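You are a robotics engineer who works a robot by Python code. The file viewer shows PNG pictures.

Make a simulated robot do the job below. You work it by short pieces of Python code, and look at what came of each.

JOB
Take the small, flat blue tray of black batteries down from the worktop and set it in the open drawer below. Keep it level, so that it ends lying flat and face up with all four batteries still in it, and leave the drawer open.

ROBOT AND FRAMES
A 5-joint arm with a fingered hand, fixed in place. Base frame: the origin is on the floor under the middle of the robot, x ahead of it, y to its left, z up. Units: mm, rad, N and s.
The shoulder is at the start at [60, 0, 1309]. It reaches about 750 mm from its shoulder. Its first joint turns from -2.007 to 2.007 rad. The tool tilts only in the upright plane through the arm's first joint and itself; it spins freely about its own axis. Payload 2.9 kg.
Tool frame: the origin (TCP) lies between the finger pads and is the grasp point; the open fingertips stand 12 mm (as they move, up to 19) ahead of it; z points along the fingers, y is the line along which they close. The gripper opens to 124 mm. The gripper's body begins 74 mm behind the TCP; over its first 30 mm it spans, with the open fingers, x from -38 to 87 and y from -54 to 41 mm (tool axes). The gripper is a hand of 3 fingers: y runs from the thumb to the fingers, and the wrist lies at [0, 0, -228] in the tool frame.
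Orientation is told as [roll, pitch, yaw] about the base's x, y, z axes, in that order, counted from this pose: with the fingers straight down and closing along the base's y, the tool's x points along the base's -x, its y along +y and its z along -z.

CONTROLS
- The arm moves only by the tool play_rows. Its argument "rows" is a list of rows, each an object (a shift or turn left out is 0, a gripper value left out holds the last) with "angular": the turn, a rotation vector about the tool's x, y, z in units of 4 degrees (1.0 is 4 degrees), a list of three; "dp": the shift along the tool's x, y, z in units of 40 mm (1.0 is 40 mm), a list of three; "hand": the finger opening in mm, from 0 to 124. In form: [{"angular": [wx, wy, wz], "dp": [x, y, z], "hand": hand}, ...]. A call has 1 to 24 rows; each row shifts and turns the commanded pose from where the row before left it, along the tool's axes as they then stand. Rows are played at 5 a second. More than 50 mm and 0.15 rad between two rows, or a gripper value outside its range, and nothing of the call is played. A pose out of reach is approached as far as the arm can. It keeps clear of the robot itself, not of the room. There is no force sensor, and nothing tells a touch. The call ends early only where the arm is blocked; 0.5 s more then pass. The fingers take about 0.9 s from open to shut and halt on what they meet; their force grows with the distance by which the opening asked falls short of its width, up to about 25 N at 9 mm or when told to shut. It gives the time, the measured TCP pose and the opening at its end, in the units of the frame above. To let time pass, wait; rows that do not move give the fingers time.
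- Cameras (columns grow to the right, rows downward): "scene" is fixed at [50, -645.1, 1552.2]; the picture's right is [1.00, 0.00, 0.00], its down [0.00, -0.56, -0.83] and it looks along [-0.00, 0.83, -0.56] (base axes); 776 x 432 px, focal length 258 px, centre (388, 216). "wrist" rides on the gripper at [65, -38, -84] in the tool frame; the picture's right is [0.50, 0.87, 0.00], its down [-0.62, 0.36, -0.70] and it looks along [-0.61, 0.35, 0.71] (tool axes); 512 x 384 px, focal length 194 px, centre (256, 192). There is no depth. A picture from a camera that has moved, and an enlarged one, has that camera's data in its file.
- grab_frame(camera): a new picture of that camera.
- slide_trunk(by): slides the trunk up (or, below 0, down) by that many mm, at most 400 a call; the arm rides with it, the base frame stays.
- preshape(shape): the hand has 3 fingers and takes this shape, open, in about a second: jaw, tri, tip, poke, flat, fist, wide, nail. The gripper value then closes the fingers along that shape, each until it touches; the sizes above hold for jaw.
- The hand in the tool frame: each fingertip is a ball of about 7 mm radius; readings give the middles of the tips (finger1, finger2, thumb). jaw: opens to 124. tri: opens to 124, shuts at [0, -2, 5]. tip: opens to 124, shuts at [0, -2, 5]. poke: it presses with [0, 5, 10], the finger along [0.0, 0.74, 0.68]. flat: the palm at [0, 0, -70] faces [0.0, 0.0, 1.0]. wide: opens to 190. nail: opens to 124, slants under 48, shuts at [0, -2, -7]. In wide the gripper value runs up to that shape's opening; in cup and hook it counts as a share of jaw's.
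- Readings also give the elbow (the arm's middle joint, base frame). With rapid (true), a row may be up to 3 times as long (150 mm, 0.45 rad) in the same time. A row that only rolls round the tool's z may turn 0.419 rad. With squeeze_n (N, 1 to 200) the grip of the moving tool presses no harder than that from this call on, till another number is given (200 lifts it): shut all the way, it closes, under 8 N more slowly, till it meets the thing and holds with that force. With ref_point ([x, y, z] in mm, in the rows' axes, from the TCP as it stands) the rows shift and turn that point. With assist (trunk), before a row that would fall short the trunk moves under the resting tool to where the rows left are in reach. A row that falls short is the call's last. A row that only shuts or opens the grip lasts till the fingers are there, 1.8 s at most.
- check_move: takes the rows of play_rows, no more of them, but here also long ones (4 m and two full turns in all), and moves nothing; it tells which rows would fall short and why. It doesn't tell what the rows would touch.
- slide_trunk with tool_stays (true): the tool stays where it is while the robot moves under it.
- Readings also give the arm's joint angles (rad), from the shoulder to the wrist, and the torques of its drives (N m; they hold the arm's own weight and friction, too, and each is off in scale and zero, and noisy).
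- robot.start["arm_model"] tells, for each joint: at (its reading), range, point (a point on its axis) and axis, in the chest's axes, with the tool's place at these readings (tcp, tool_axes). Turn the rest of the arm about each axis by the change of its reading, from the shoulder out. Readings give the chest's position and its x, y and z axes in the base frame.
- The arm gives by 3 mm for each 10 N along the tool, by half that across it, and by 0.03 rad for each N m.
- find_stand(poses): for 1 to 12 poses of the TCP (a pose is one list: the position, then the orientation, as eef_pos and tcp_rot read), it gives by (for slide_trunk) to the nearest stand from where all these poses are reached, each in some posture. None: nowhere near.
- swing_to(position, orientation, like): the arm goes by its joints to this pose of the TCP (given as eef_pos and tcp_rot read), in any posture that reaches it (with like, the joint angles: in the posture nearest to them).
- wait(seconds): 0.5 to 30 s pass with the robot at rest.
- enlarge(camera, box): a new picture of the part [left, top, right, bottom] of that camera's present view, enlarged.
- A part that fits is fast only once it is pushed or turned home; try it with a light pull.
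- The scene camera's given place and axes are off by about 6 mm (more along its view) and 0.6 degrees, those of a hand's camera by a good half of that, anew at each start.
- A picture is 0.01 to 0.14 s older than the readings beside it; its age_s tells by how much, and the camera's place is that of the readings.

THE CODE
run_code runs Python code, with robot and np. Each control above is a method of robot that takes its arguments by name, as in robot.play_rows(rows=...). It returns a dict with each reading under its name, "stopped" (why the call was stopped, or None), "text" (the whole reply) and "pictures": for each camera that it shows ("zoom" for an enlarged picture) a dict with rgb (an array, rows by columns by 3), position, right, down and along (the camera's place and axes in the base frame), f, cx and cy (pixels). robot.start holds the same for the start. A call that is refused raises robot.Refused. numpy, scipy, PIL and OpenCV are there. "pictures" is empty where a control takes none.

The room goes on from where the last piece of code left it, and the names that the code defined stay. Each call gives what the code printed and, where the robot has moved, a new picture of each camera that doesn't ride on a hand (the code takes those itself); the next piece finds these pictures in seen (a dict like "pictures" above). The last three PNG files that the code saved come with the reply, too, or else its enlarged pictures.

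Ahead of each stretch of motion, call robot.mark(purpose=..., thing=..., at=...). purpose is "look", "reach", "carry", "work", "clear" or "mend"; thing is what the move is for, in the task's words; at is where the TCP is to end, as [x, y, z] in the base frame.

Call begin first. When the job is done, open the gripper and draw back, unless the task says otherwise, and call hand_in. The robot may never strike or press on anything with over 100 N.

Request:
begin()

```text
The code runs in /workdir/runs/start0.
time: 0.0
eef_pos: [290.9, 143.6, 1147.7]
tcp_rot: [-0.002, -0.001, 0.0]
finger_gap: 123.8
shape: jaw
fingertips: [[59.4, 33.9, 5.2], [-59.0, 33.6, 4.7], [-0.4, -68.9, 4.8]]
joint angles: [-0.548, 0.398, 0.0, 2.304, 0.0, 0.44, -1.023]
joint torques: [-0.24, -6.98, 0.05, -1.79, 0.03, 0.02, 0.0]
elbow: [184.4, 75.2, 1568.6]
trunk travel left (down, up): [-850.0, 140.0]
chest position: [0.1, 2.9, 1309.1]
chest axes: [[1.0, 0.0002, -0.0001], [-0.0002, 1.0, -0.0017], [0.0001, 0.0017, 1.0]]
at 0 s; pictures: scene
```

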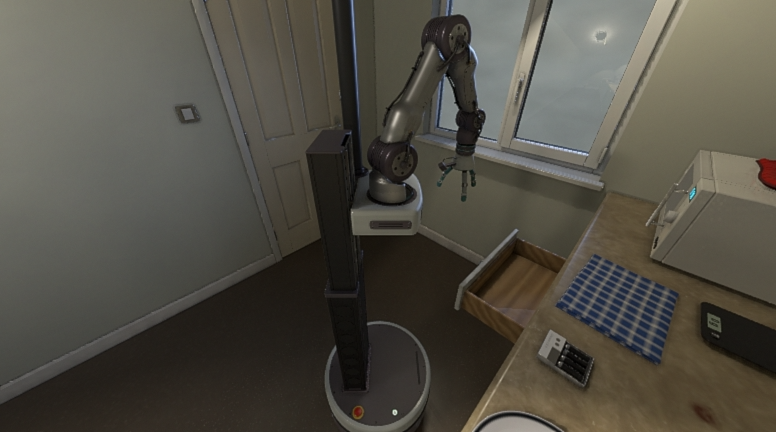

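```python
import numpy as np, json
from PIL import Image
print({k:v for k,v in robot.start.items() if k not in ('pictures','text')})
r=robot.grab_frame(camera='wrist')
w=r['pictures']['wrist']; print({k:v for k,v in w.items() if k!='rgb'})
Image.fromarray(w['rgb']).resize((1024,768),Image.LANCZOS).save('w0.png')
z=robot.enlarge(camera='scene',box=[510,310,630,410]); z=z['pictures']['zoom']; print({k:v for k,v in z.items() if k!='rgb'}, z['rgb'].shape)
Image.fromarray(z['rgb']).save('z0.png'); z0=z
z=robot.enlarge(camera='scene',box=[440,200,776,432]); z=z['pictures']['zoom']; print({k:v for k,v in z.items() if k!='rgb'}, z['rgb'].shape)
Image.fromarray(z['rgb']).save('z1.png'); z1=z
w0=w
```

```text
{'stopped': None, 'time': 0.0, 'eef_pos': [290.9, 143.6, 1147.7], 'tcp_rot': [-0.002, -0.001, 0.0], 'finger_gap': 123.8, 'shape': 'jaw', 'fingertips': [[59.4, 33.9, 5.2], [-59.0, 33.6, 4.7], [-0.4, -68.9, 4.8]], 'joint angles': [-0.548, 0.398, 0.0, 2.304, 0.0, 0.44, -1.023], 'joint torques': [-0.24, -6.98, 0.05, -1.79, 0.03, 0.02, 0.0], 'elbow': [184.4, 75.2, 1568.6], 'trunk travel left (down, up)': [-850.0, 140.0], 'chest position': [0.1, 2.9, 1309.1], 'chest axes': [[1.0, 0.0002, -0.0001], [-0.0002, 1.0, -0.0017], [0.0001, 0.0017, 1.0]], 'arm_model': {'at': [-0.54786, 0.39741, 0.0, 2.30418, 0.0, 0.43965, -1.02329], 'range': [[-1.95477, 1.95477], [-0.31416, 2.70526], [0.0, 0.0], [0.03491, 2.56563], [0.0, 0.0], [-2.00713, 2.00713], [-3.00197, 3.00197]], 'point': [[59.8, -2.0, -99.9], [59.8, -2.2, 0.1], [88.9, 15.4, 81.4], [182.8, 72.4, 258.4], [234.6, 104.1, 207.0], [290.5, 138.4, 67.9], [290.6, 138.5, -2.1]], 'axis': [[0.0001, 0.0017, -1.0], [-0.5208, 0.8537, 0.0014], [0.0, 0.0, 0.0], [-0.5208, 0.8537, 0.0014], [0.0, 0.0, 0.0], [-0.5208, 0.8537, 0.0014], [0.0004, 0.0019, -1.0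]], 'slides': [False, False, False, False, False, False, False], 'tcp': [290.6, 138.8, -160.3], 'tool_axes': [[-1.0, -0.0002, -0.0004], [-0.0002, 1.0, 0.0019], [0.0004, 0.0019, -1.0]]}}
{'position': array([ 227.4,  106.5, 1231.8]), 'right': array([-0.4987,  0.8667, -0.0014]), 'down': array([0.6175, 0.3565, 0.7011]), 'along': array([ 0.6081,  0.3489, -0.7131]), 'f': 193.8, 'cx': 256.0, 'cy': 192.0, 'age_s': 0.111}
{'position': array([  50. , -645.1, 1552.2]), 'right': array([1.    , 0.0041, 0.    ]), 'down': array([ 0.0023, -0.5576, -0.8301]), 'along': array([-0.0034,  0.8301, -0.5576]), 'f': 1112.4, 'cx': -398.2, 'cy': -406.1, 'age_s': 0.091} (432, 776, 3)
{'position': array([  50. , -645.1, 1552.2]), 'right': array([1.    , 0.0041, 0.    ]), 'down': array([ 0.0023, -0.5576, -0.8301]), 'along': array([-0.0034,  0.8301, -0.5576]), 'f': 479.5, 'cx': 53.5, 'cy': 29.8, 'age_s': 0.091} (432, 776, 3)
at 0 s; pictures: w0.png, z0.png, z1.png
```

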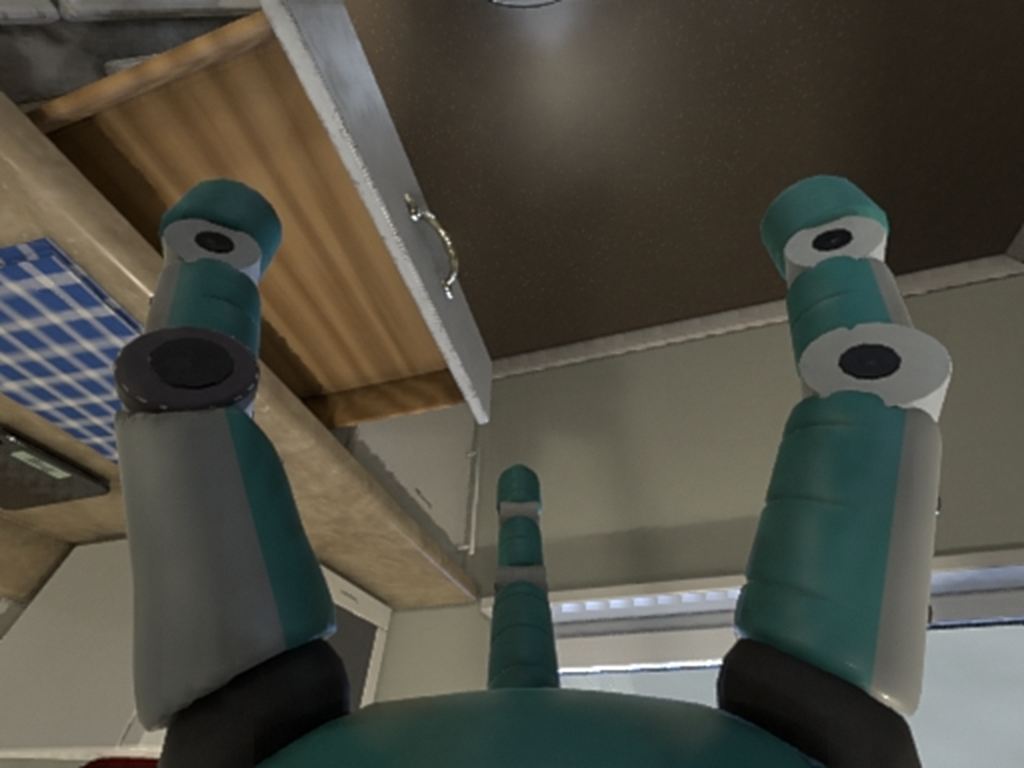

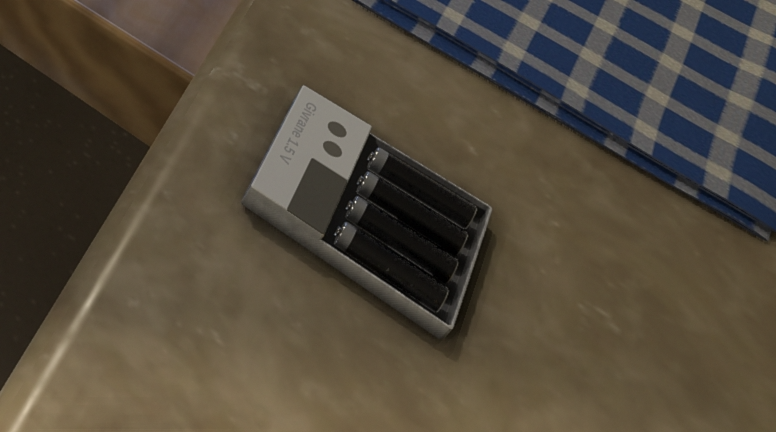

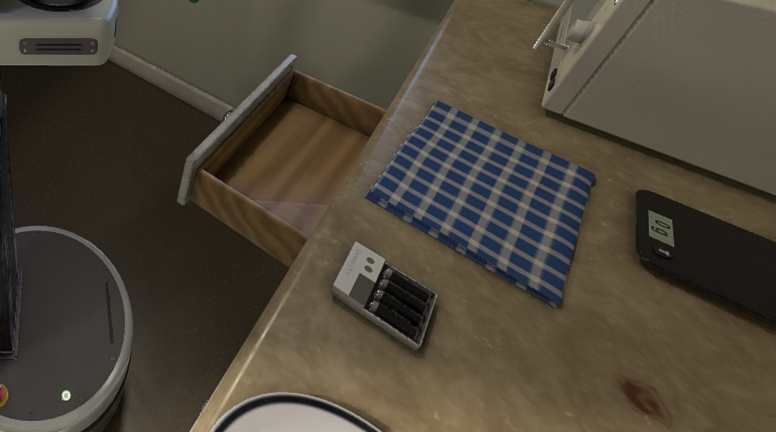

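```python
def zoom(cam,box,name,scale=1):
    z=robot.enlarge(camera=cam,box=box)['pictures']['zoom']
    im=Image.fromarray(z['rgb'])
    if scale!=1: im=im.resize((int(im.width*scale),int(im.height*scale)),Image.LANCZOS)
    im.save(name); return z
s0=robot.grab_frame(camera='scene')['pictures']['scene']
Image.fromarray(s0['rgb']).resize((1552,864),Image.LANCZOS).save('s0.png')
z2=zoom('scene',[440,220,620,340],'z2.png',2)
z3=zoom('scene',[525,325,615,395],'z3.png',2)
for z in (z2,z3): print({k:v for k,v in z.items() if k!='rgb'})
```

```text
{'position': array([  50. , -645.1, 1552.2]), 'right': array([1.    , 0.0041, 0.    ]), 'down': array([ 0.0023, -0.5576, -0.8301]), 'along': array([-0.0034,  0.8301, -0.5576]), 'f': 927.0, 'cx': -123.2, 'cy': -14.4, 'age_s': 0.091}
{'position': array([  50. , -645.1, 1552.2]), 'right': array([1.    , 0.0041, 0.    ]), 'down': array([ 0.0023, -0.5576, -0.8301]), 'along': array([-0.0034,  0.8301, -0.5576]), 'f': 1589.1, 'cx': -735.2, 'cy': -672.7, 'age_s': 0.091}
at 0 s; pictures: s0.png, z2.png, z3.png
```

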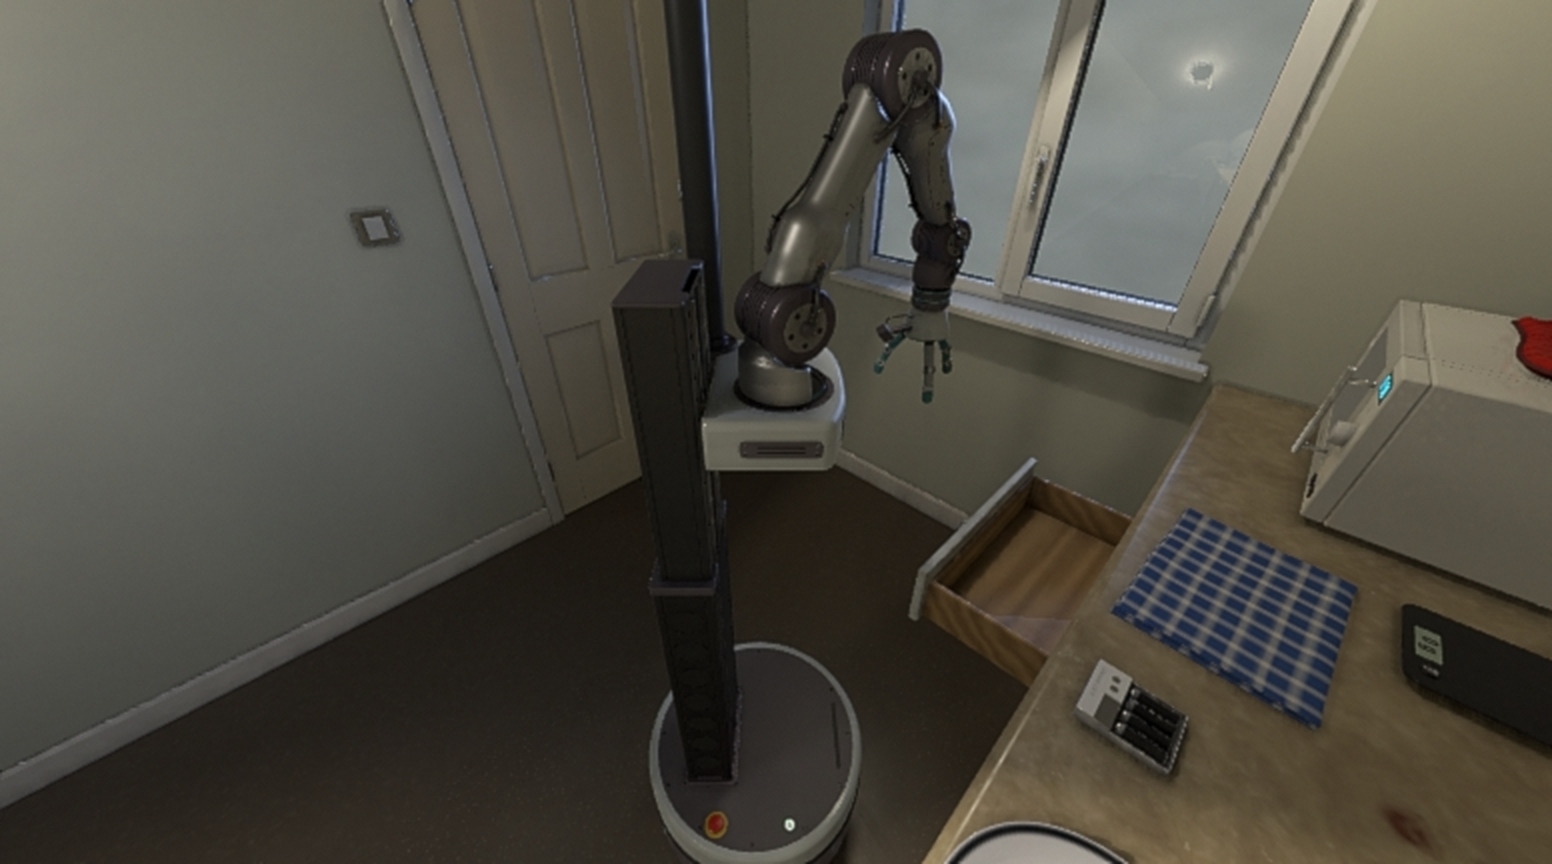

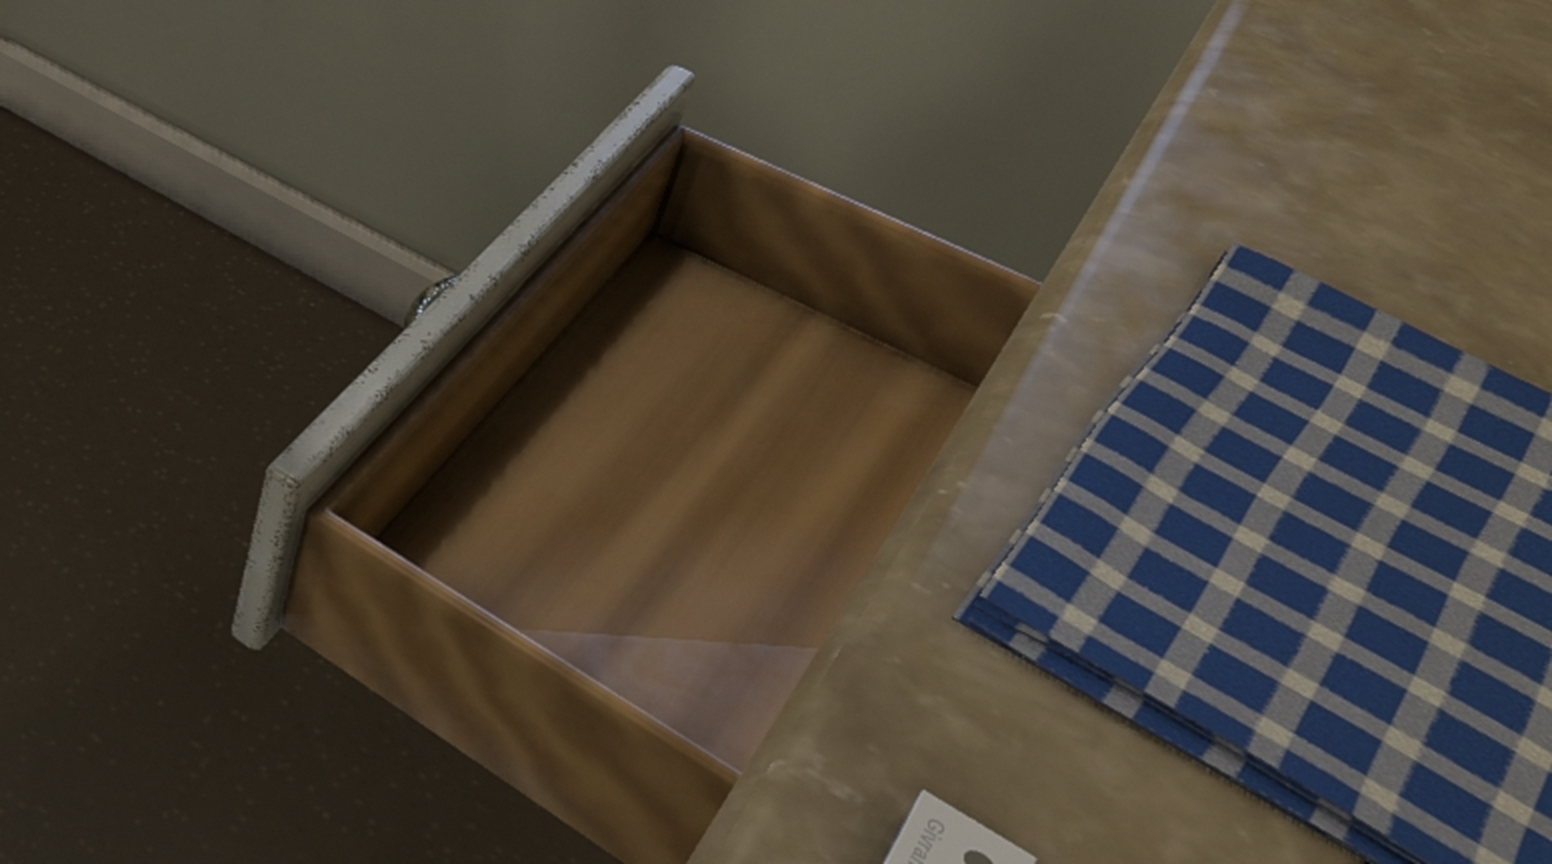

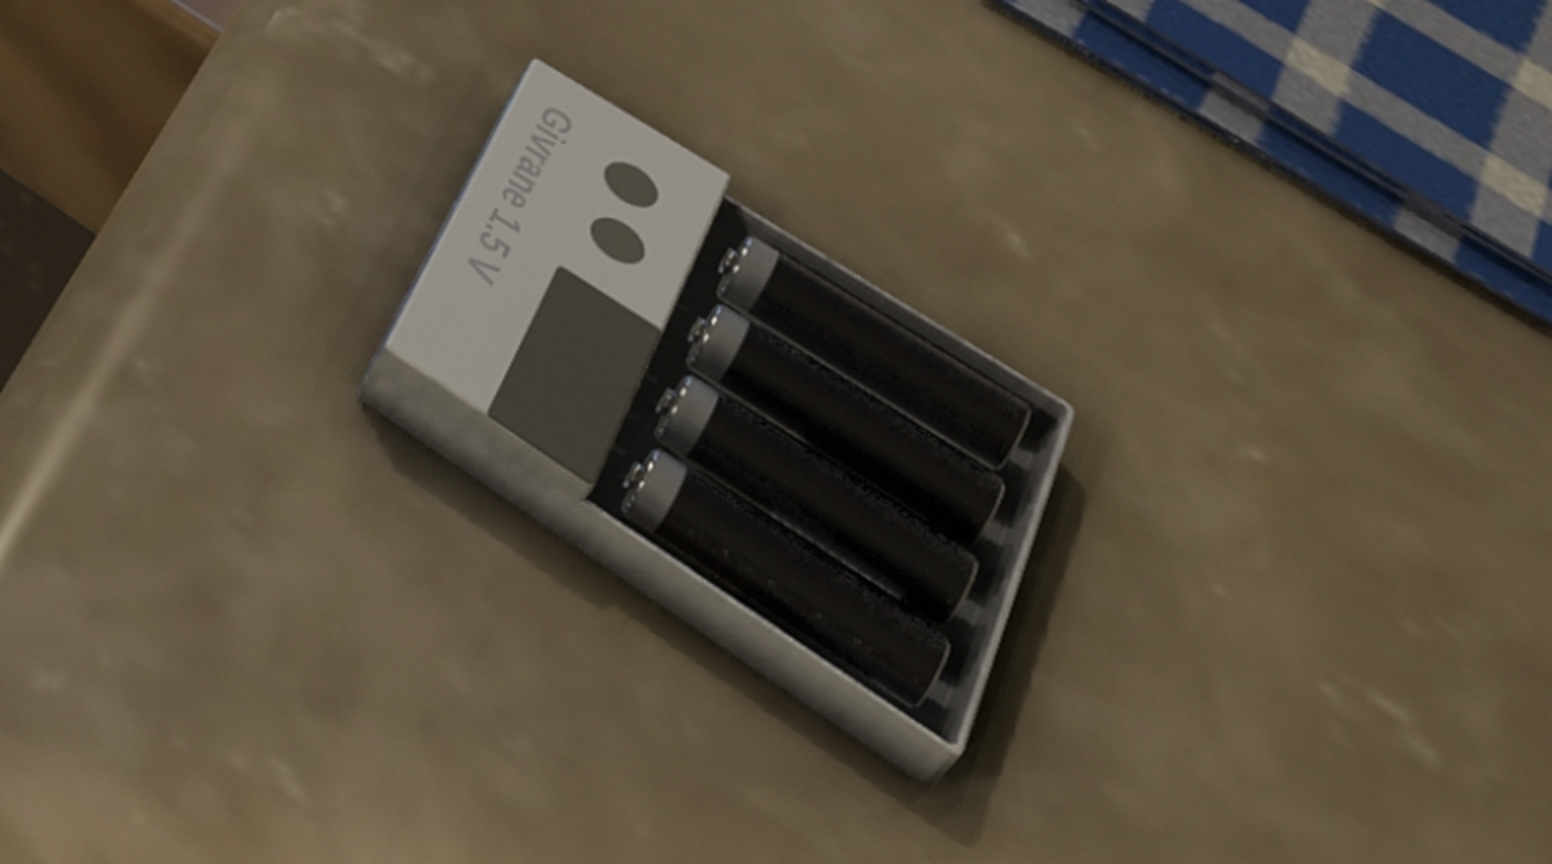

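```python
wa=zoom('wrist',[0,0,200,150],'wa.png',2.5)
wb=zoom('wrist',[120,130,280,250],'wb.png',2.5)
wc=zoom('wrist',[0,100,160,290],'wc.png',2.5)
for z in (wa,wb,wc): print({k:v for k,v in z.items() if k!='rgb'},z['rgb'].shape)
```

```text
{'position': array([ 227.4,  106.5, 1231.8]), 'right': array([-0.4987,  0.8667, -0.0014]), 'down': array([0.6175, 0.3565, 0.7011]), 'along': array([ 0.6081,  0.3489, -0.7131]), 'f': 496.1, 'cx': 655.4, 'cy': 491.5, 'age_s': 0.111} (384, 512, 3)
{'position': array([ 227.4,  106.5, 1231.8]), 'right': array([-0.4987,  0.8667, -0.0014]), 'down': array([0.6175, 0.3565, 0.7011]), 'along': array([ 0.6081,  0.3489, -0.7131]), 'f': 620.2, 'cx': 435.2, 'cy': 198.4, 'age_s': 0.111} (384, 512, 3)
{'position': array([ 227.4,  106.5, 1231.8]), 'right': array([-0.4987,  0.8667, -0.0014]), 'down': array([0.6175, 0.3565, 0.7011]), 'along': array([ 0.6081,  0.3489, -0.7131]), 'f': 391.7, 'cx': 517.4, 'cy': 185.9, 'age_s': 0.111} (384, 512, 3)
at 0 s; pictures: wa.png, wb.png, wc.png
```

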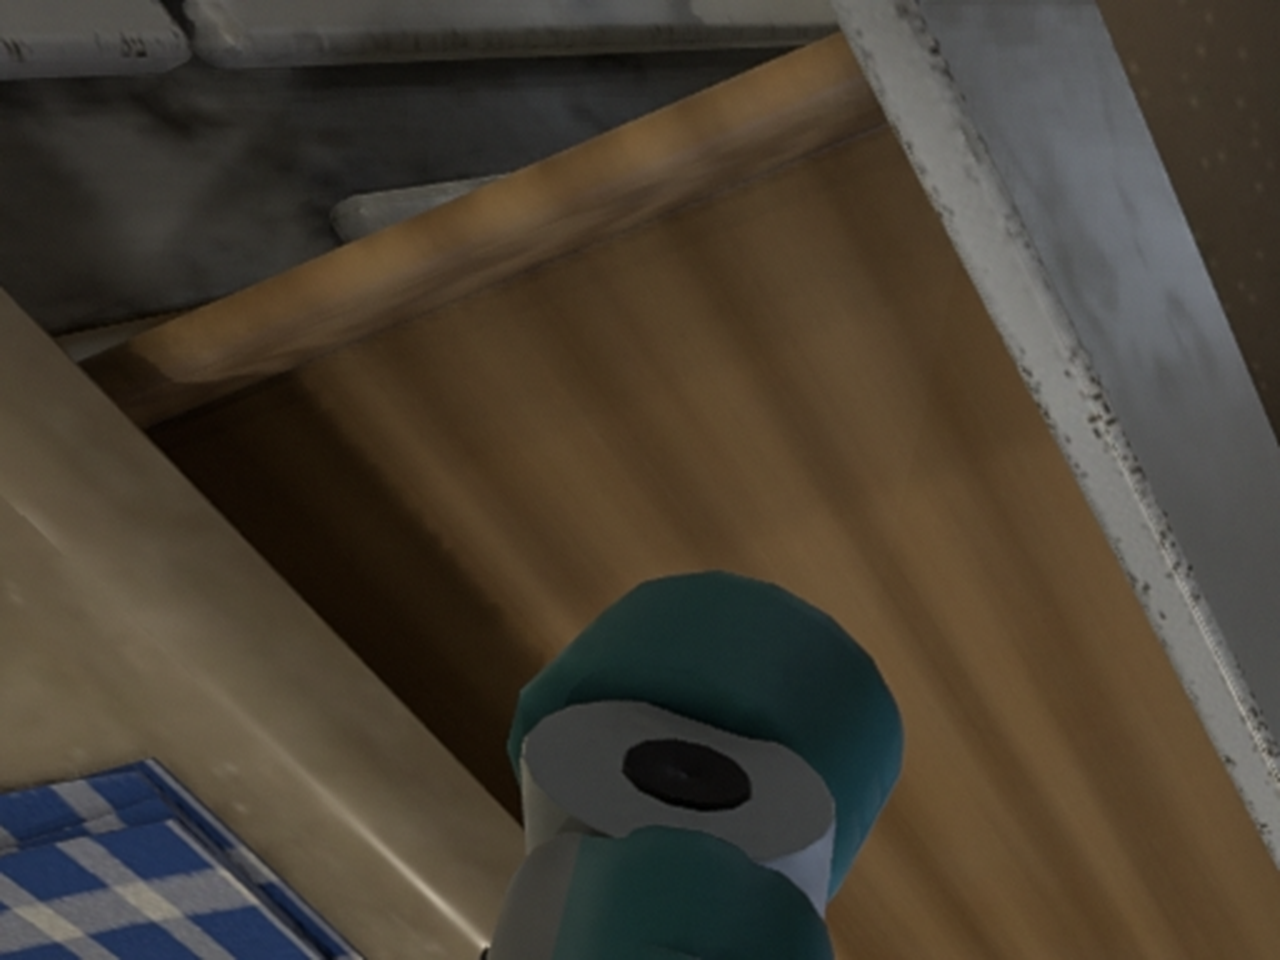

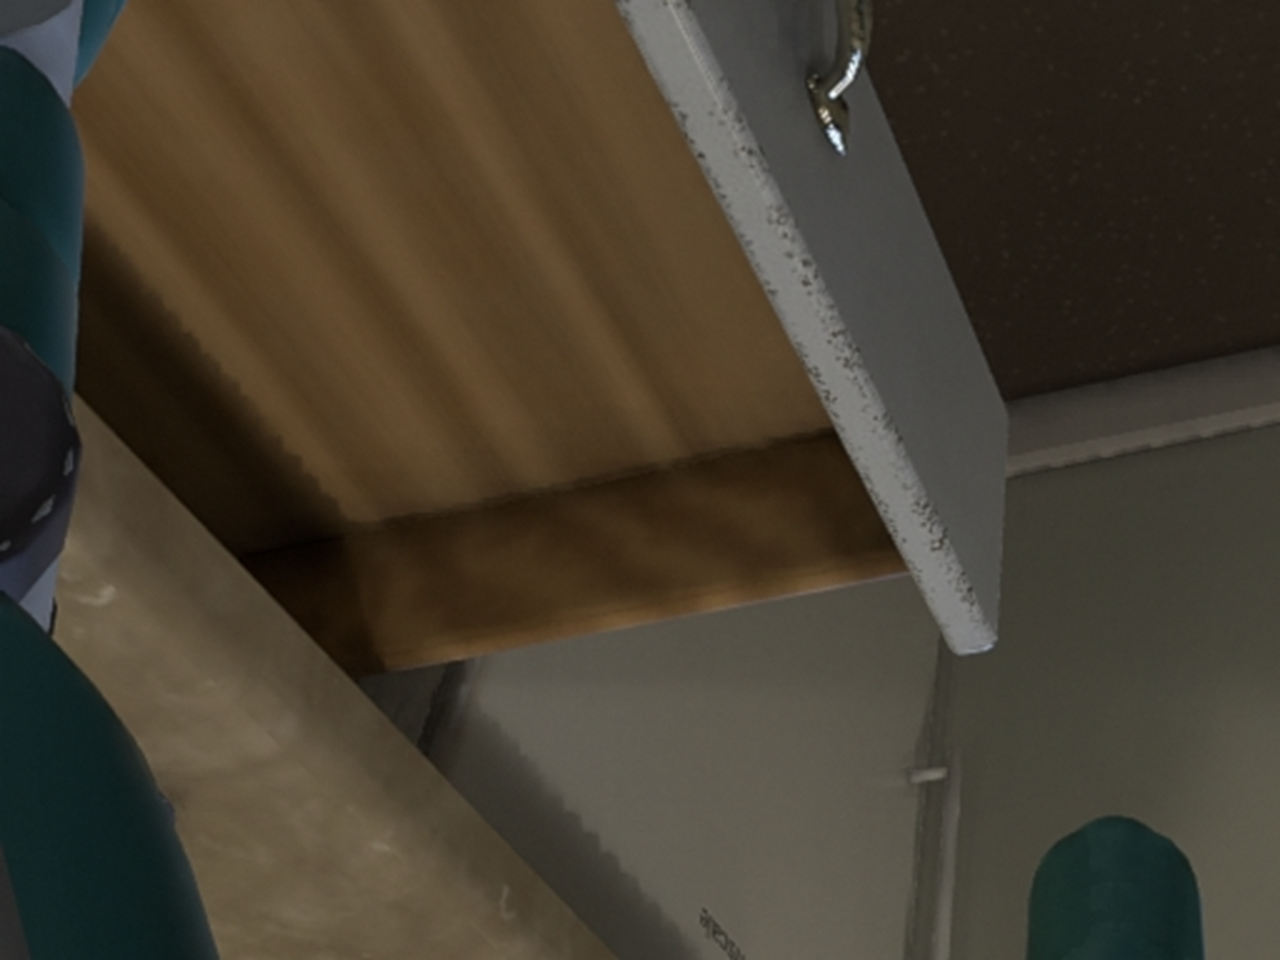

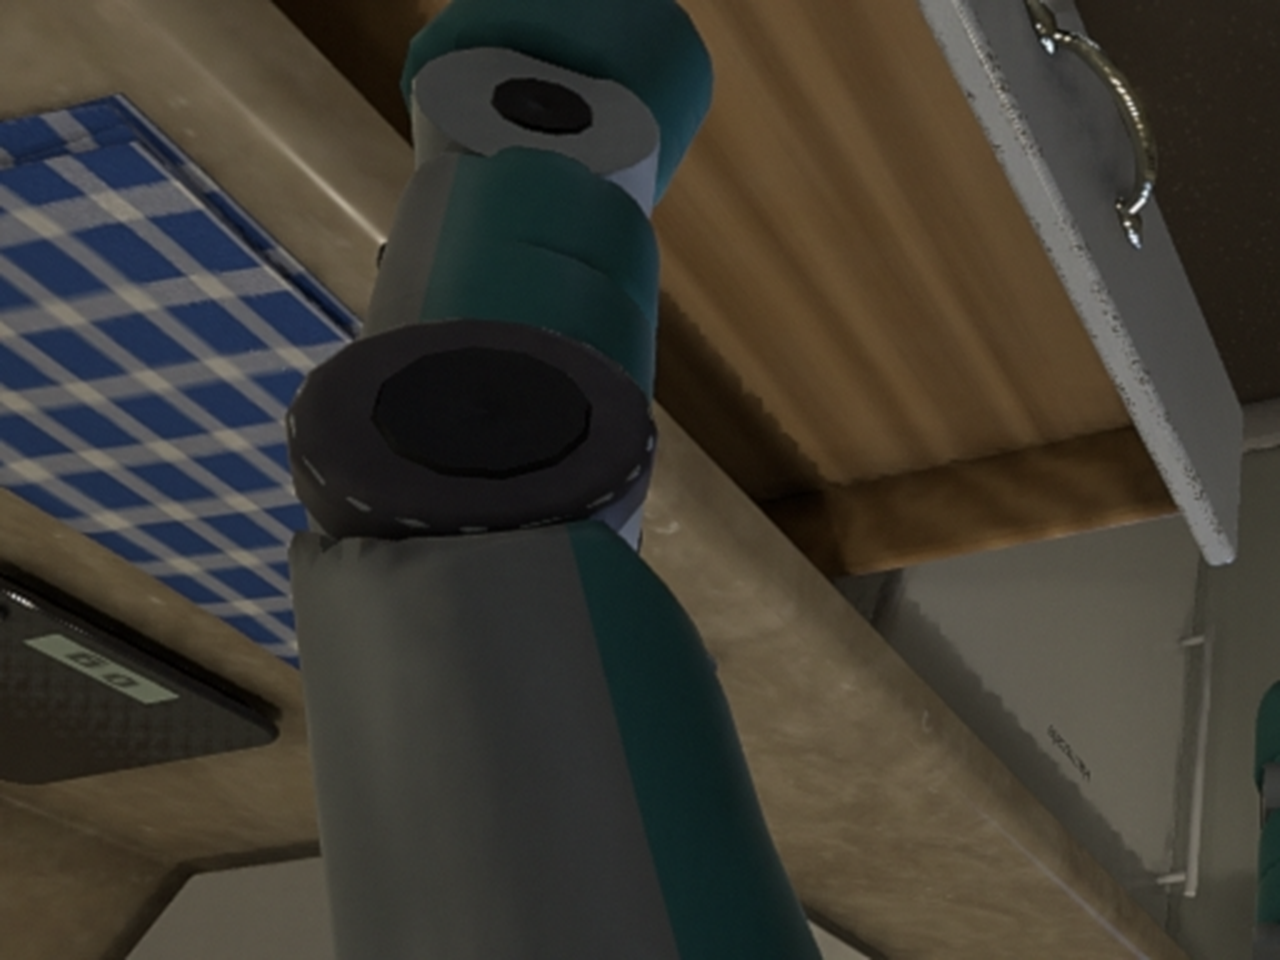

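```python
def ray(c,u,v,s=1):
    u/=s; v/=s
    d=np.array(c['along'])+np.array(c['right'])*(u-c['cx'])/c['f']+np.array(c['down'])*(v-c['cy'])/c['f']
    return np.array(c['position'],float),d/np.linalg.norm(d)
def tri(*rs):
    A=np.zeros((3,3));b=np.zeros(3)
    for o,d in rs:
        M=np.eye(3)-np.outer(d,d);A+=M;b+=M@o
    p=np.linalg.solve(A,b)
    return p.round(1),[round(float(np.linalg.norm(np.cross(p-o,d))),1) for o,d in rs]
def onz(r,z):
    o,d=r; return (o+d*(z-o[2])/d[2]).round(1)
def proj(c,p,s=1):
    q=np.array(p)-c['position']; 
    return np.array([c['cx']+c['f']*(q@c['right'])/(q@c['along']), c['cy']+c['f']*(q@c['down'])/(q@c['along'])])*s
print('cloth corner',tri(ray(z2,954,617,2),ray(wa,148,760,2.5)))
print('front far top out',tri(ray(z2,672,66,2),ray(wb,996,645,2.5)))
print('front far top in',tri(ray(z2,693,74,2),ray(wb,955,654,2.5)))
print('scale disp',tri(ray(z1,649,210),ray(wc,178,697,2.5)))
# line intersections: plane through wrist cam & two pixels with scene rays
def plane(c,a,b,s):
    o,d1=ray(c,*a,s);_,d2=ray(c,*b,s); n=np.cross(d1,d2); return o,n/np.linalg.norm(n)
def hit(r,pl):
    o,d=r;p,n=pl; return (o+d*((p-o)@n)/(d@n)).round(1)
pl=plane(wb,(245,555),(835,430),2.5)
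print('far floor edge',hit(ray(z2,660,235,2),pl),hit(ray(z2,975,387,2),pl))
pl=plane(wb,(360,678),(908,572),2.5)
print('far top edge',hit(ray(z2,683,126,2),pl),hit(ray(z2,1040,283,2),pl))
pl=plane(wa,(80,362),(840,32),2.5)
print('near top edge',hit(ray(z2,322,517,2),pl),hit(ray(z2,730,785,2),pl))
pl=plane(wa,(835,10),(1275,870),2.5)
print('front inner top edge',hit(ray(z2,300,480,2),pl),hit(ray(z2,693,76,2),pl))
```

```text
cloth corner (array([ 540.3, -161.7,  913.7]), [3.2, 3.2])
front far top out (array([630.4, 298.8, 851.9]), [4.9, 4.9])
front far top in (array([637.2, 285.3, 856.3]), [5.5, 5.5])
scale disp (array([ 941.7, -194.8,  932.3]), [4.9, 4.9])
far floor edge [640.5 269.9 730.9] [776.3 138.7 728.6]
far top edge [648.2 298.5 799.2] [796.5 153.7 798.8]
near top edge [321.1 -49.8 836.6] [ 458.8 -186.9  833.2]
front inner top edge [306.7 -48.6 861.5] [622.6 265.6 864.6]
at 0 s; pictures: none, as the robot has not moved
```

```python
for zt in (900,910,920):
    print(zt)
    P={'headfar':(535,59),'headnear':(385,347),'tailfar':(1074,408),'tailnear':(963,748),'headnear_b':(360,398),'tailnear_b':(930,785),'midfar':(729,178),'midnear':(589,484)}
    Q={k:onz(ray(z3,*v,2),zt+(0 if k.endswith('_b') else 20 if 'head' in k or 'mid' in k else 16)) for k,v in P.items()}
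    for k,v in Q.items(): print(' ',k,v)
    print(np.linalg.norm(Q['headfar']-Q['headnear']),np.linalg.norm(Q['tailfar']-Q['tailnear']),np.linalg.norm(Q['headnear_b']-Q['tailnear_b']))
    print('edge',onz(ray(z2,1240,5,2),zt),onz(ray(z3,5,550,2),zt), onz(ray(z2,1218,0,2),zt-5),onz(ray(z2,690,860,2),zt-5))
for zt in (720,740,760): print(zt,onz(ray(z2,660,235,2),zt),onz(ray(z2,975,387,2),zt),onz(ray(z2,380,540,2),zt))
for zt in (820,835): print(zt,onz(ray(z2,683,126,2),zt),onz(ray(z2,1040,283,2),zt),onz(ray(z2,328,510,2),zt),onz(ray(z2,738,775,2),zt))
print(onz(ray(s0,1020,822,2),930))
```

```text
900
  headfar [ 479.9 -244.1  920. ]
  headnear [ 417.8 -306.4  920. ]
  tailfar [ 550.2 -315.7  916. ]
  tailnear [ 490.  -376.7  916. ]
  headnear_b [ 419.4 -306.   900. ]
  tailnear_b [ 491.1 -376.1  900. ]
  midfar [ 506.4 -270.8  920. ]
  midnear [ 444.4 -332.6  920. ]
87.96419726229526 85.70320880807209 100.27412427939728
edge [959.1 292.3 900. ] [ 336.4 -335.6  900. ] [956.  304.9 895. ] [ 395.8 -256.6  895. ]
910
  headfar [ 473.1 -250.5  930. ]
  headnear [ 412.  -311.7  930. ]
  tailfar [ 542.3 -320.9  926. ]
  tailnear [ 483.1 -380.9  926. ]
  headnear_b [ 413.8 -311.2  910. ]
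  tailnear_b [ 484.3 -380.3  910. ]
  midfar [ 499.1 -276.7  930. ]
  midnear [ 438.1 -337.6  930. ]
86.47918824780909 84.289026569299 98.7170704589637
edge [945.2 278.  910. ] [ 332.  -340.4  910. ] [942.2 290.5 905. ] [ 390.5 -262.5  905. ]
920
  headfar [ 466.3 -256.8  940. ]
  headnear [ 406.2 -317.1  940. ]
  tailfar [ 534.5 -326.1  936. ]
  tailnear [ 476.2 -385.1  936. ]
  headnear_b [ 408.1 -316.4  920. ]
  tailnear_b [ 477.6 -384.4  920. ]
  midfar [ 491.9 -282.7  940. ]
  midnear [ 431.9 -342.5  940. ]
85.13577391437752 82.94510232677997 97.23296766015115
edge [931.3 263.6 920. ] [ 327.6 -345.1  920. ] [928.5 276.  915. ] [ 385.3 -268.4  915. ]
720 [648.3 282.  720. ] [783.9 146.8 720. ] [393.4  31.5 720. ]
740 [633.9 259.7 740. ] [766.3 127.8 740. ] [385.1  15.3 740. ]
760 [619.6 237.4 760. ] [748.6 108.7 760. ] [376.9  -1.  760. ]
820 [631.7 272.4 820. ] [775.5 131.2 820. ] [331.5 -31.6 820. ] [ 471.8 -173.8  820. ]
835 [619.8 253.6 835. ] [760.7 115.3 835. ] [325.7 -44.2 835. ] [ 463.2 -183.5  835. ]
[ 297.6 -430.2  930. ]
at 0 s; pictures: none, as the robot has not moved
```

```python
from scipy.spatial.transform import Rotation as Ro, Slerp
R0=np.diag([-1.,1,-1])
def Rm(rpy): return Ro.from_euler('xyz',rpy).as_matrix()@R0
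def rpy(R): return Ro.from_matrix(R@R0).as_euler('xyz')
def pose(p,yaw,lean=0):
    p=np.array(p,float); az=np.arctan2(p[1]-0.8,p[0]-60)
    ax=np.array([np.sin(az),-np.cos(az),0])
    return p, Ro.from_rotvec(ax*np.radians(lean)).as_matrix()@Rm([0,0,np.radians(yaw)])
def rows_of(p0,Ra,poses,hands=None):
    rows=[];p=np.array(p0,float);R=Ra
    for i,(q,S) in enumerate(poses):
        row={'dp':(R.T@(q-p)/40).tolist(),'angular':(Ro.from_matrix(R.T@S).as_rotvec()/np.radians(4)).tolist()}
        if hands is not None and hands[i] is not None: row['hand']=float(hands[i])
        rows.append(row);p=q;R=S
    return rows
def show(r):
    for k in ('stopped','time','eef_pos','tcp_rot','finger_gap','fingertips','joint angles','joint torques','chest position'): print(k,r.get(k))
st=robot.start
for lean in (0,1,2):
  for p in ([478,-316,930],[473,-311,930],[503,-8,765]):
    q,S=pose(p,-135,lean); print(lean,p,S[:,2].round(3),robot.find_stand(poses=[list(q)+list(rpy(S))])['text'][:300])
A=np.array(st['eef_pos']);B=np.array([455,-295,1148.])
N=18
ts=np.linspace(0,1,N+1)[1:]
path=[pose(A+(B-A)*t+np.array([50,20,0])*np.sin(np.pi*t),-135*t) for t in ts]
print(robot.check_move(rows=rows_of(A,Rm(st['tcp_rot']),path))['text'])
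```

```text
0 [478, -316, 930] [ 0.  0. -1.] by: None
0 [473, -311, 930] [ 0.  0. -1.] by: None
0 [503, -8, 765] [ 0.  0. -1.] by: -300.0
1 [478, -316, 930] [ 0.014 -0.011 -1.   ] by: None
1 [473, -311, 930] [ 0.014 -0.011 -1.   ] by: None
1 [503, -8, 765] [ 0.017 -0.    -1.   ] by: -300.0
2 [478, -316, 930] [ 0.028 -0.021 -0.999] by: None
2 [473, -311, 930] [ 0.028 -0.021 -0.999] by: None
2 [503, -8, 765] [ 0.035 -0.001 -0.999] by: -300.0
every row is in reach
fingertips at the last pose, as now bent (base frame): [[521.0, -279.0, 1142.0], [437.0, -363.0, 1142.0], [406.0, -248.0, 1142.0]]
at 0 s; pictures: scene
```

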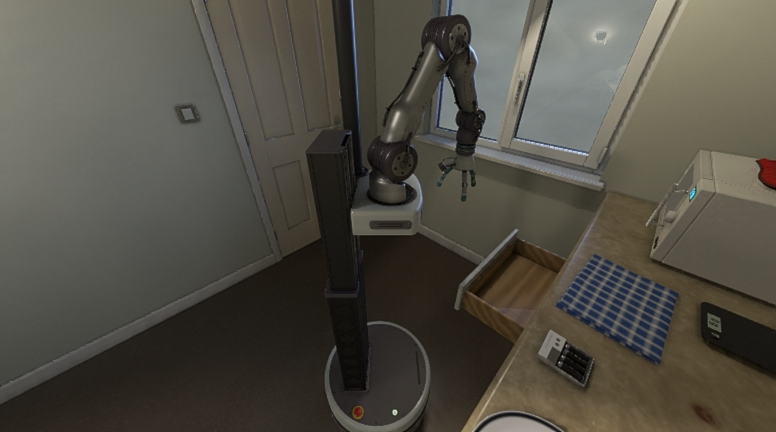

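```python
az=np.arctan2(-316,418)
Ra=Rm(st['tcp_rot'])
def reach_ok(rad,z,lean,yaw=-135):
    P=np.array([60+rad*np.cos(az),0.8+rad*np.sin(az),z])
    pa=[pose(A+(P-A)*t,yaw*t,lean*t) for t in np.linspace(0,1,25)[1:]]
    return robot.check_move(rows=rows_of(A,Ra,pa))['text']
for rad in (505,510,515,520,524,528,535):
    print(rad,reach_ok(rad,1081,0)[:400].replace('\n',' | '))
for lean in (0,2,4,6,8,10):
    out=[]
    for rad in (500,505,510,515,520,525,530,535):
        P=np.array([60+rad*np.cos(az),0.8+rad*np.sin(az),930]); q,S=pose(P,-135,lean)
        out.append((rad,robot.find_stand(poses=[list(q)+list(rpy(S))])['by']))
    print(lean,out)
```

```text
505 every row is in reach | fingertips at the last pose, as now bent (base frame): [[529.0, -288.0, 1075.0], [445.0, -372.0, 1075.0], [414.0, -257.0, 1075.0]]
510 every row is in reach | fingertips at the last pose, as now bent (base frame): [[533.0, -291.0, 1075.0], [449.0, -375.0, 1075.0], [418.0, -260.0, 1075.0]]
515 every row is in reach | fingertips at the last pose, as now bent (base frame): [[537.0, -294.0, 1075.0], [453.0, -378.0, 1075.0], [422.0, -263.0, 1075.0]]
520 every row is in reach | fingertips at the last pose, as now bent (base frame): [[541.0, -297.0, 1075.0], [457.0, -381.0, 1075.0], [426.0, -266.0, 1075.0]]
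524 every row is in reach | fingertips at the last pose, as now bent (base frame): [[544.0, -299.0, 1075.0], [460.0, -383.0, 1075.0], [429.0, -268.0, 1075.0]]
528 would fall short: row 24 (row 24: the arm is stretched; short by 6.0 mm and 0.017 rad; no clear posture reaches the last pose from here; with assist the robot looks for a place from which the rows are in reach) | fingertips at the last pose, as now bent (base frame): [[547.0, -302.0, 1075.0], [464.0, -385.0, 1075.0], [433.0, -271.0, 1075.0]]
535 would fall short: row 24 (row 24: the arm is stretched; short by 12.0 mm and 0.052 rad; no clear posture reaches the last pose from here; with assist the robot looks for a place from which the rows are in reach) | fingertips at the last pose, as now bent (base frame): [[553.0, -306.0, 1075.0], [469.0, -389.0, 1075.0], [438.0, -275.0, 1075.0]]
0 [(500, None), (505, None), (510, None), (515, None), (520, None), (525, None), (530, None), (535, None)]
2 [(500, -100.0), (505, None), (510, None), (515, None), (520, None), (525, None), (530, None), (535, None)]
4 [(500, -100.0), (505, -100.0), (510, -100.0), (515, None), (520, None), (525, None), (530, None), (535, None)]
6 [(500, -100.0), (505, -100.0), (510, -100.0), (515, -100.0), (520, -200.0), (525, None), (530, None), (535, None)]
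8 [(500, -100.0), (505, -100.0), (510, -100.0), (515, -100.0), (520, -100.0), (525, -100.0), (530, None), (535, None)]
10 [(500, -100.0), (505, -100.0), (510, -100.0), (515, -100.0), (520, -100.0), (525, -100.0), (530, -100.0), (535, -100.0)]
at 0 s; pictures: scene
```

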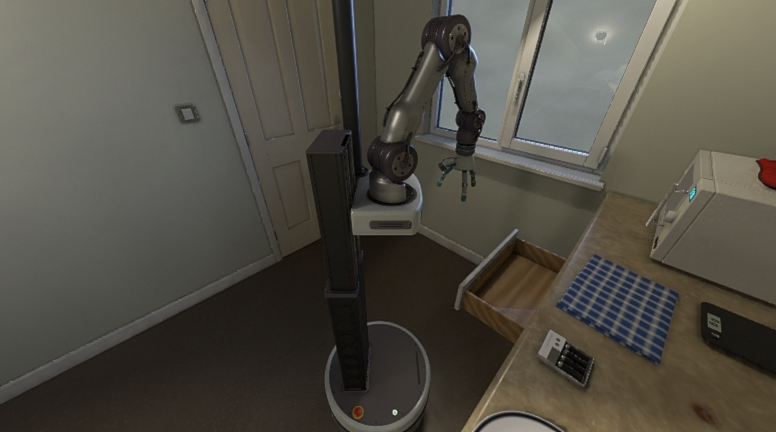

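```python
robot.mark(purpose='reach',thing='tray of batteries',at=[475,-314,930])
B=np.array([425,-170,1105.])
N=12
ts=np.linspace(0,1,N+1)[1:]
path=[pose(A+(B-A)*t+np.array([20,8,0])*np.sin(np.pi*t),-95*t) for t in ts]
r=robot.play_rows(rows=rows_of(A,Ra,path)); show(r)
w1=robot.grab_frame(camera='wrist')['pictures']['wrist']
Image.fromarray(w1['rgb']).resize((1280,960),Image.LANCZOS).save('w1.png')
c=proj(w1,[478,-316,920]); print(c)
w1z=zoom('wrist',[int(c[0]-56),int(c[1]-42),int(c[0]+56),int(c[1]+42)],'w1z.png',2.5)
```

```text
stopped None
time 3.0
eef_pos [425.5, -173.5, 1104.3]
tcp_rot [-0.005, 0.0, -1.662]
finger_gap 123.8
fingertips [[59.4, 33.9, 5.2], [-59.0, 33.6, 4.7], [-0.4, -68.9, 4.8]]
joint angles [0.445, 0.815, 0.0, 1.642, 0.0, 0.686, -0.354]
joint torques [-0.51, -11.07, -0.21, -2.23, 0.0, -0.06, -0.05]
chest position [0.9, 1.8, 1308.5]
[249.60765669 177.86387088]
at 3 s; pictures: scene, w1.png, w1z.png
```

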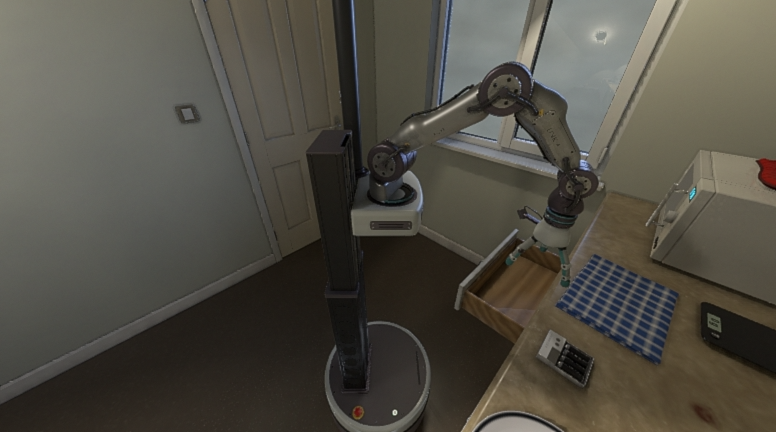

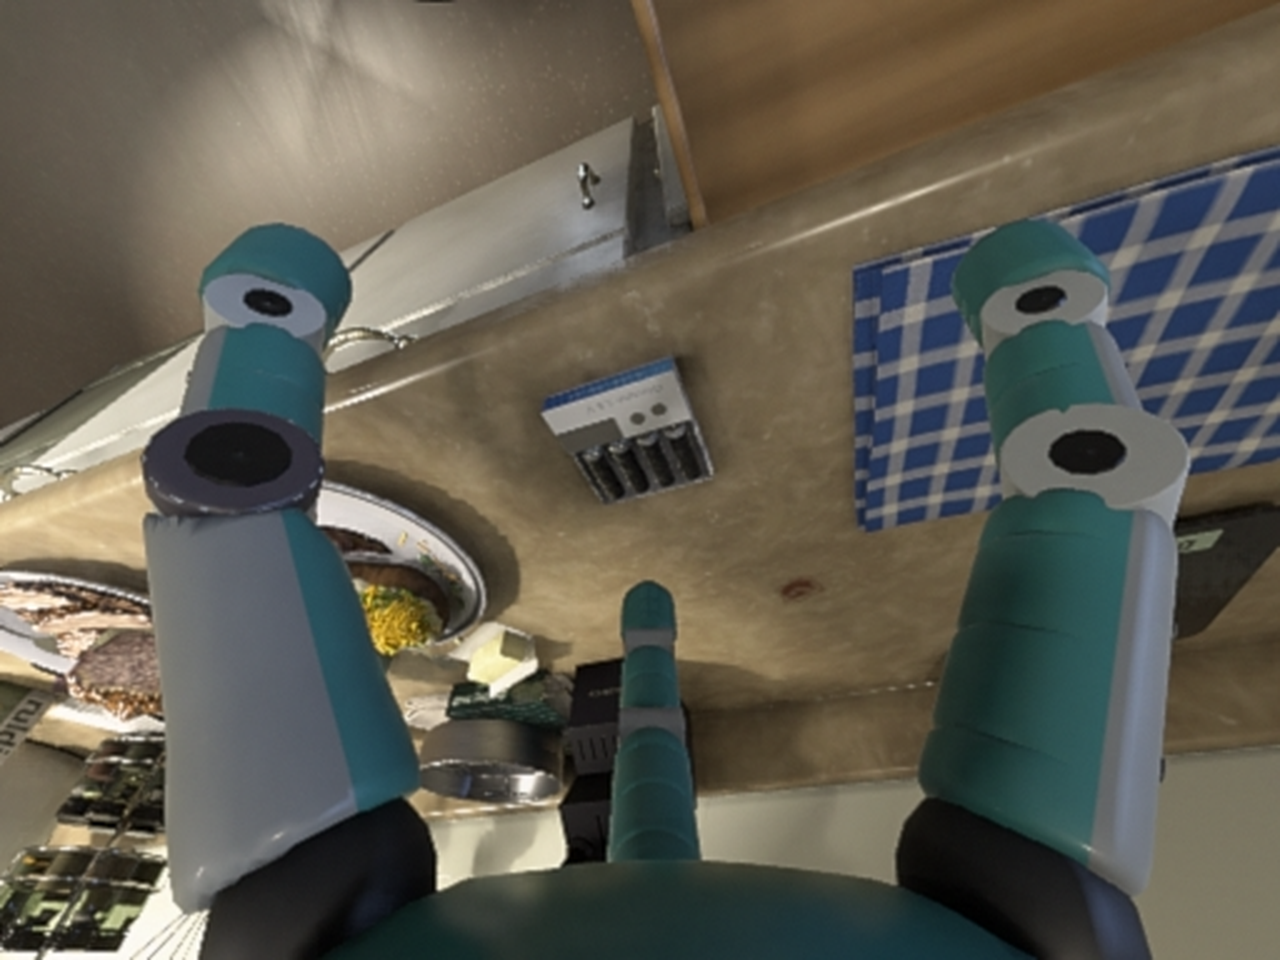

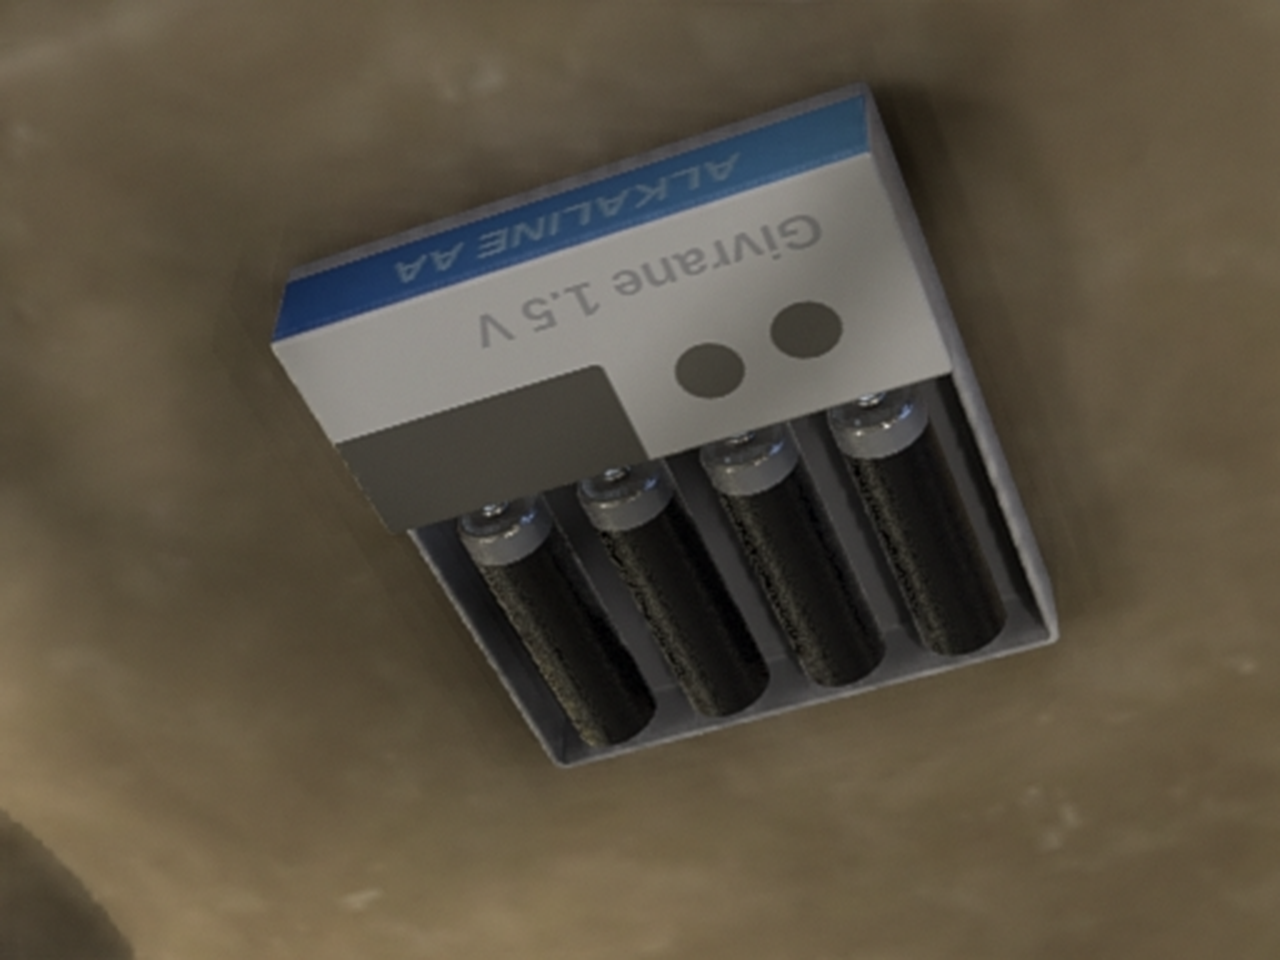

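```python
W1={'headfar':(871,152),'headnear':(272,345),'tailfar':(1057,638),'tailnear':(560,767),'midfar':(953,371),'dot1':(806,329),'dot2':(710,370),'sq':(600,365),'headfar_b':(866,84),'headnear_b':(290,270)}
S3={'headfar':(535,59),'headnear':(385,347),'tailfar':(1074,408),'tailnear':(963,748),'midfar':(729,178),'dot1':(631,184),'dot2':(618,241),'sq':(560,266),'headnear_b':(360,398)}
for k in S3: print(k,tri(ray(z3,*S3[k],2),ray(w1z,*W1[k],2.5)))
w1c=zoom('wrist',[300,70,400,145],'w1c.png',2.5)
w1d=zoom('wrist',[220,0,380,120],'w1d.png',2.5)
print('cloth',tri(ray(w1,853,268,2.5),ray(wa,148,760,2.5)),tri(ray(w1,853,268,2.5),ray(z2,954,617,2)))
```

```text
headfar (array([ 479.9, -245.4,  921.9]), [1.2, 1.2])
headnear (array([ 415.3, -309.3,  925.3]), [0.5, 0.5])
tailfar (array([ 551.3, -316.6,  918.5]), [2.5, 2.5])
tailnear (array([ 487.6, -379. ,  921.7]), [1.3, 1.3])
midfar (array([ 506.8, -272.3,  922.9]), [2.1, 2.1])
dot1 (array([ 484.2, -274.4,  923.8]), [1.4, 1.4])
dot2 (array([ 474.6, -286.8,  924.2]), [1.3, 1.3])
sq (array([ 459.5, -292.5,  924.8]), [1.1, 1.1])
headnear_b (array([ 415.7, -309.5,  906.6]), [0.0, 0.0])
cloth (array([ 532.7, -149.4,  929. ]), [2.9, 2.9]) (array([ 549.5, -152.5,  899.4]), [1.9, 1.9])
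at 3 s; pictures: w1c.png, w1d.png
```

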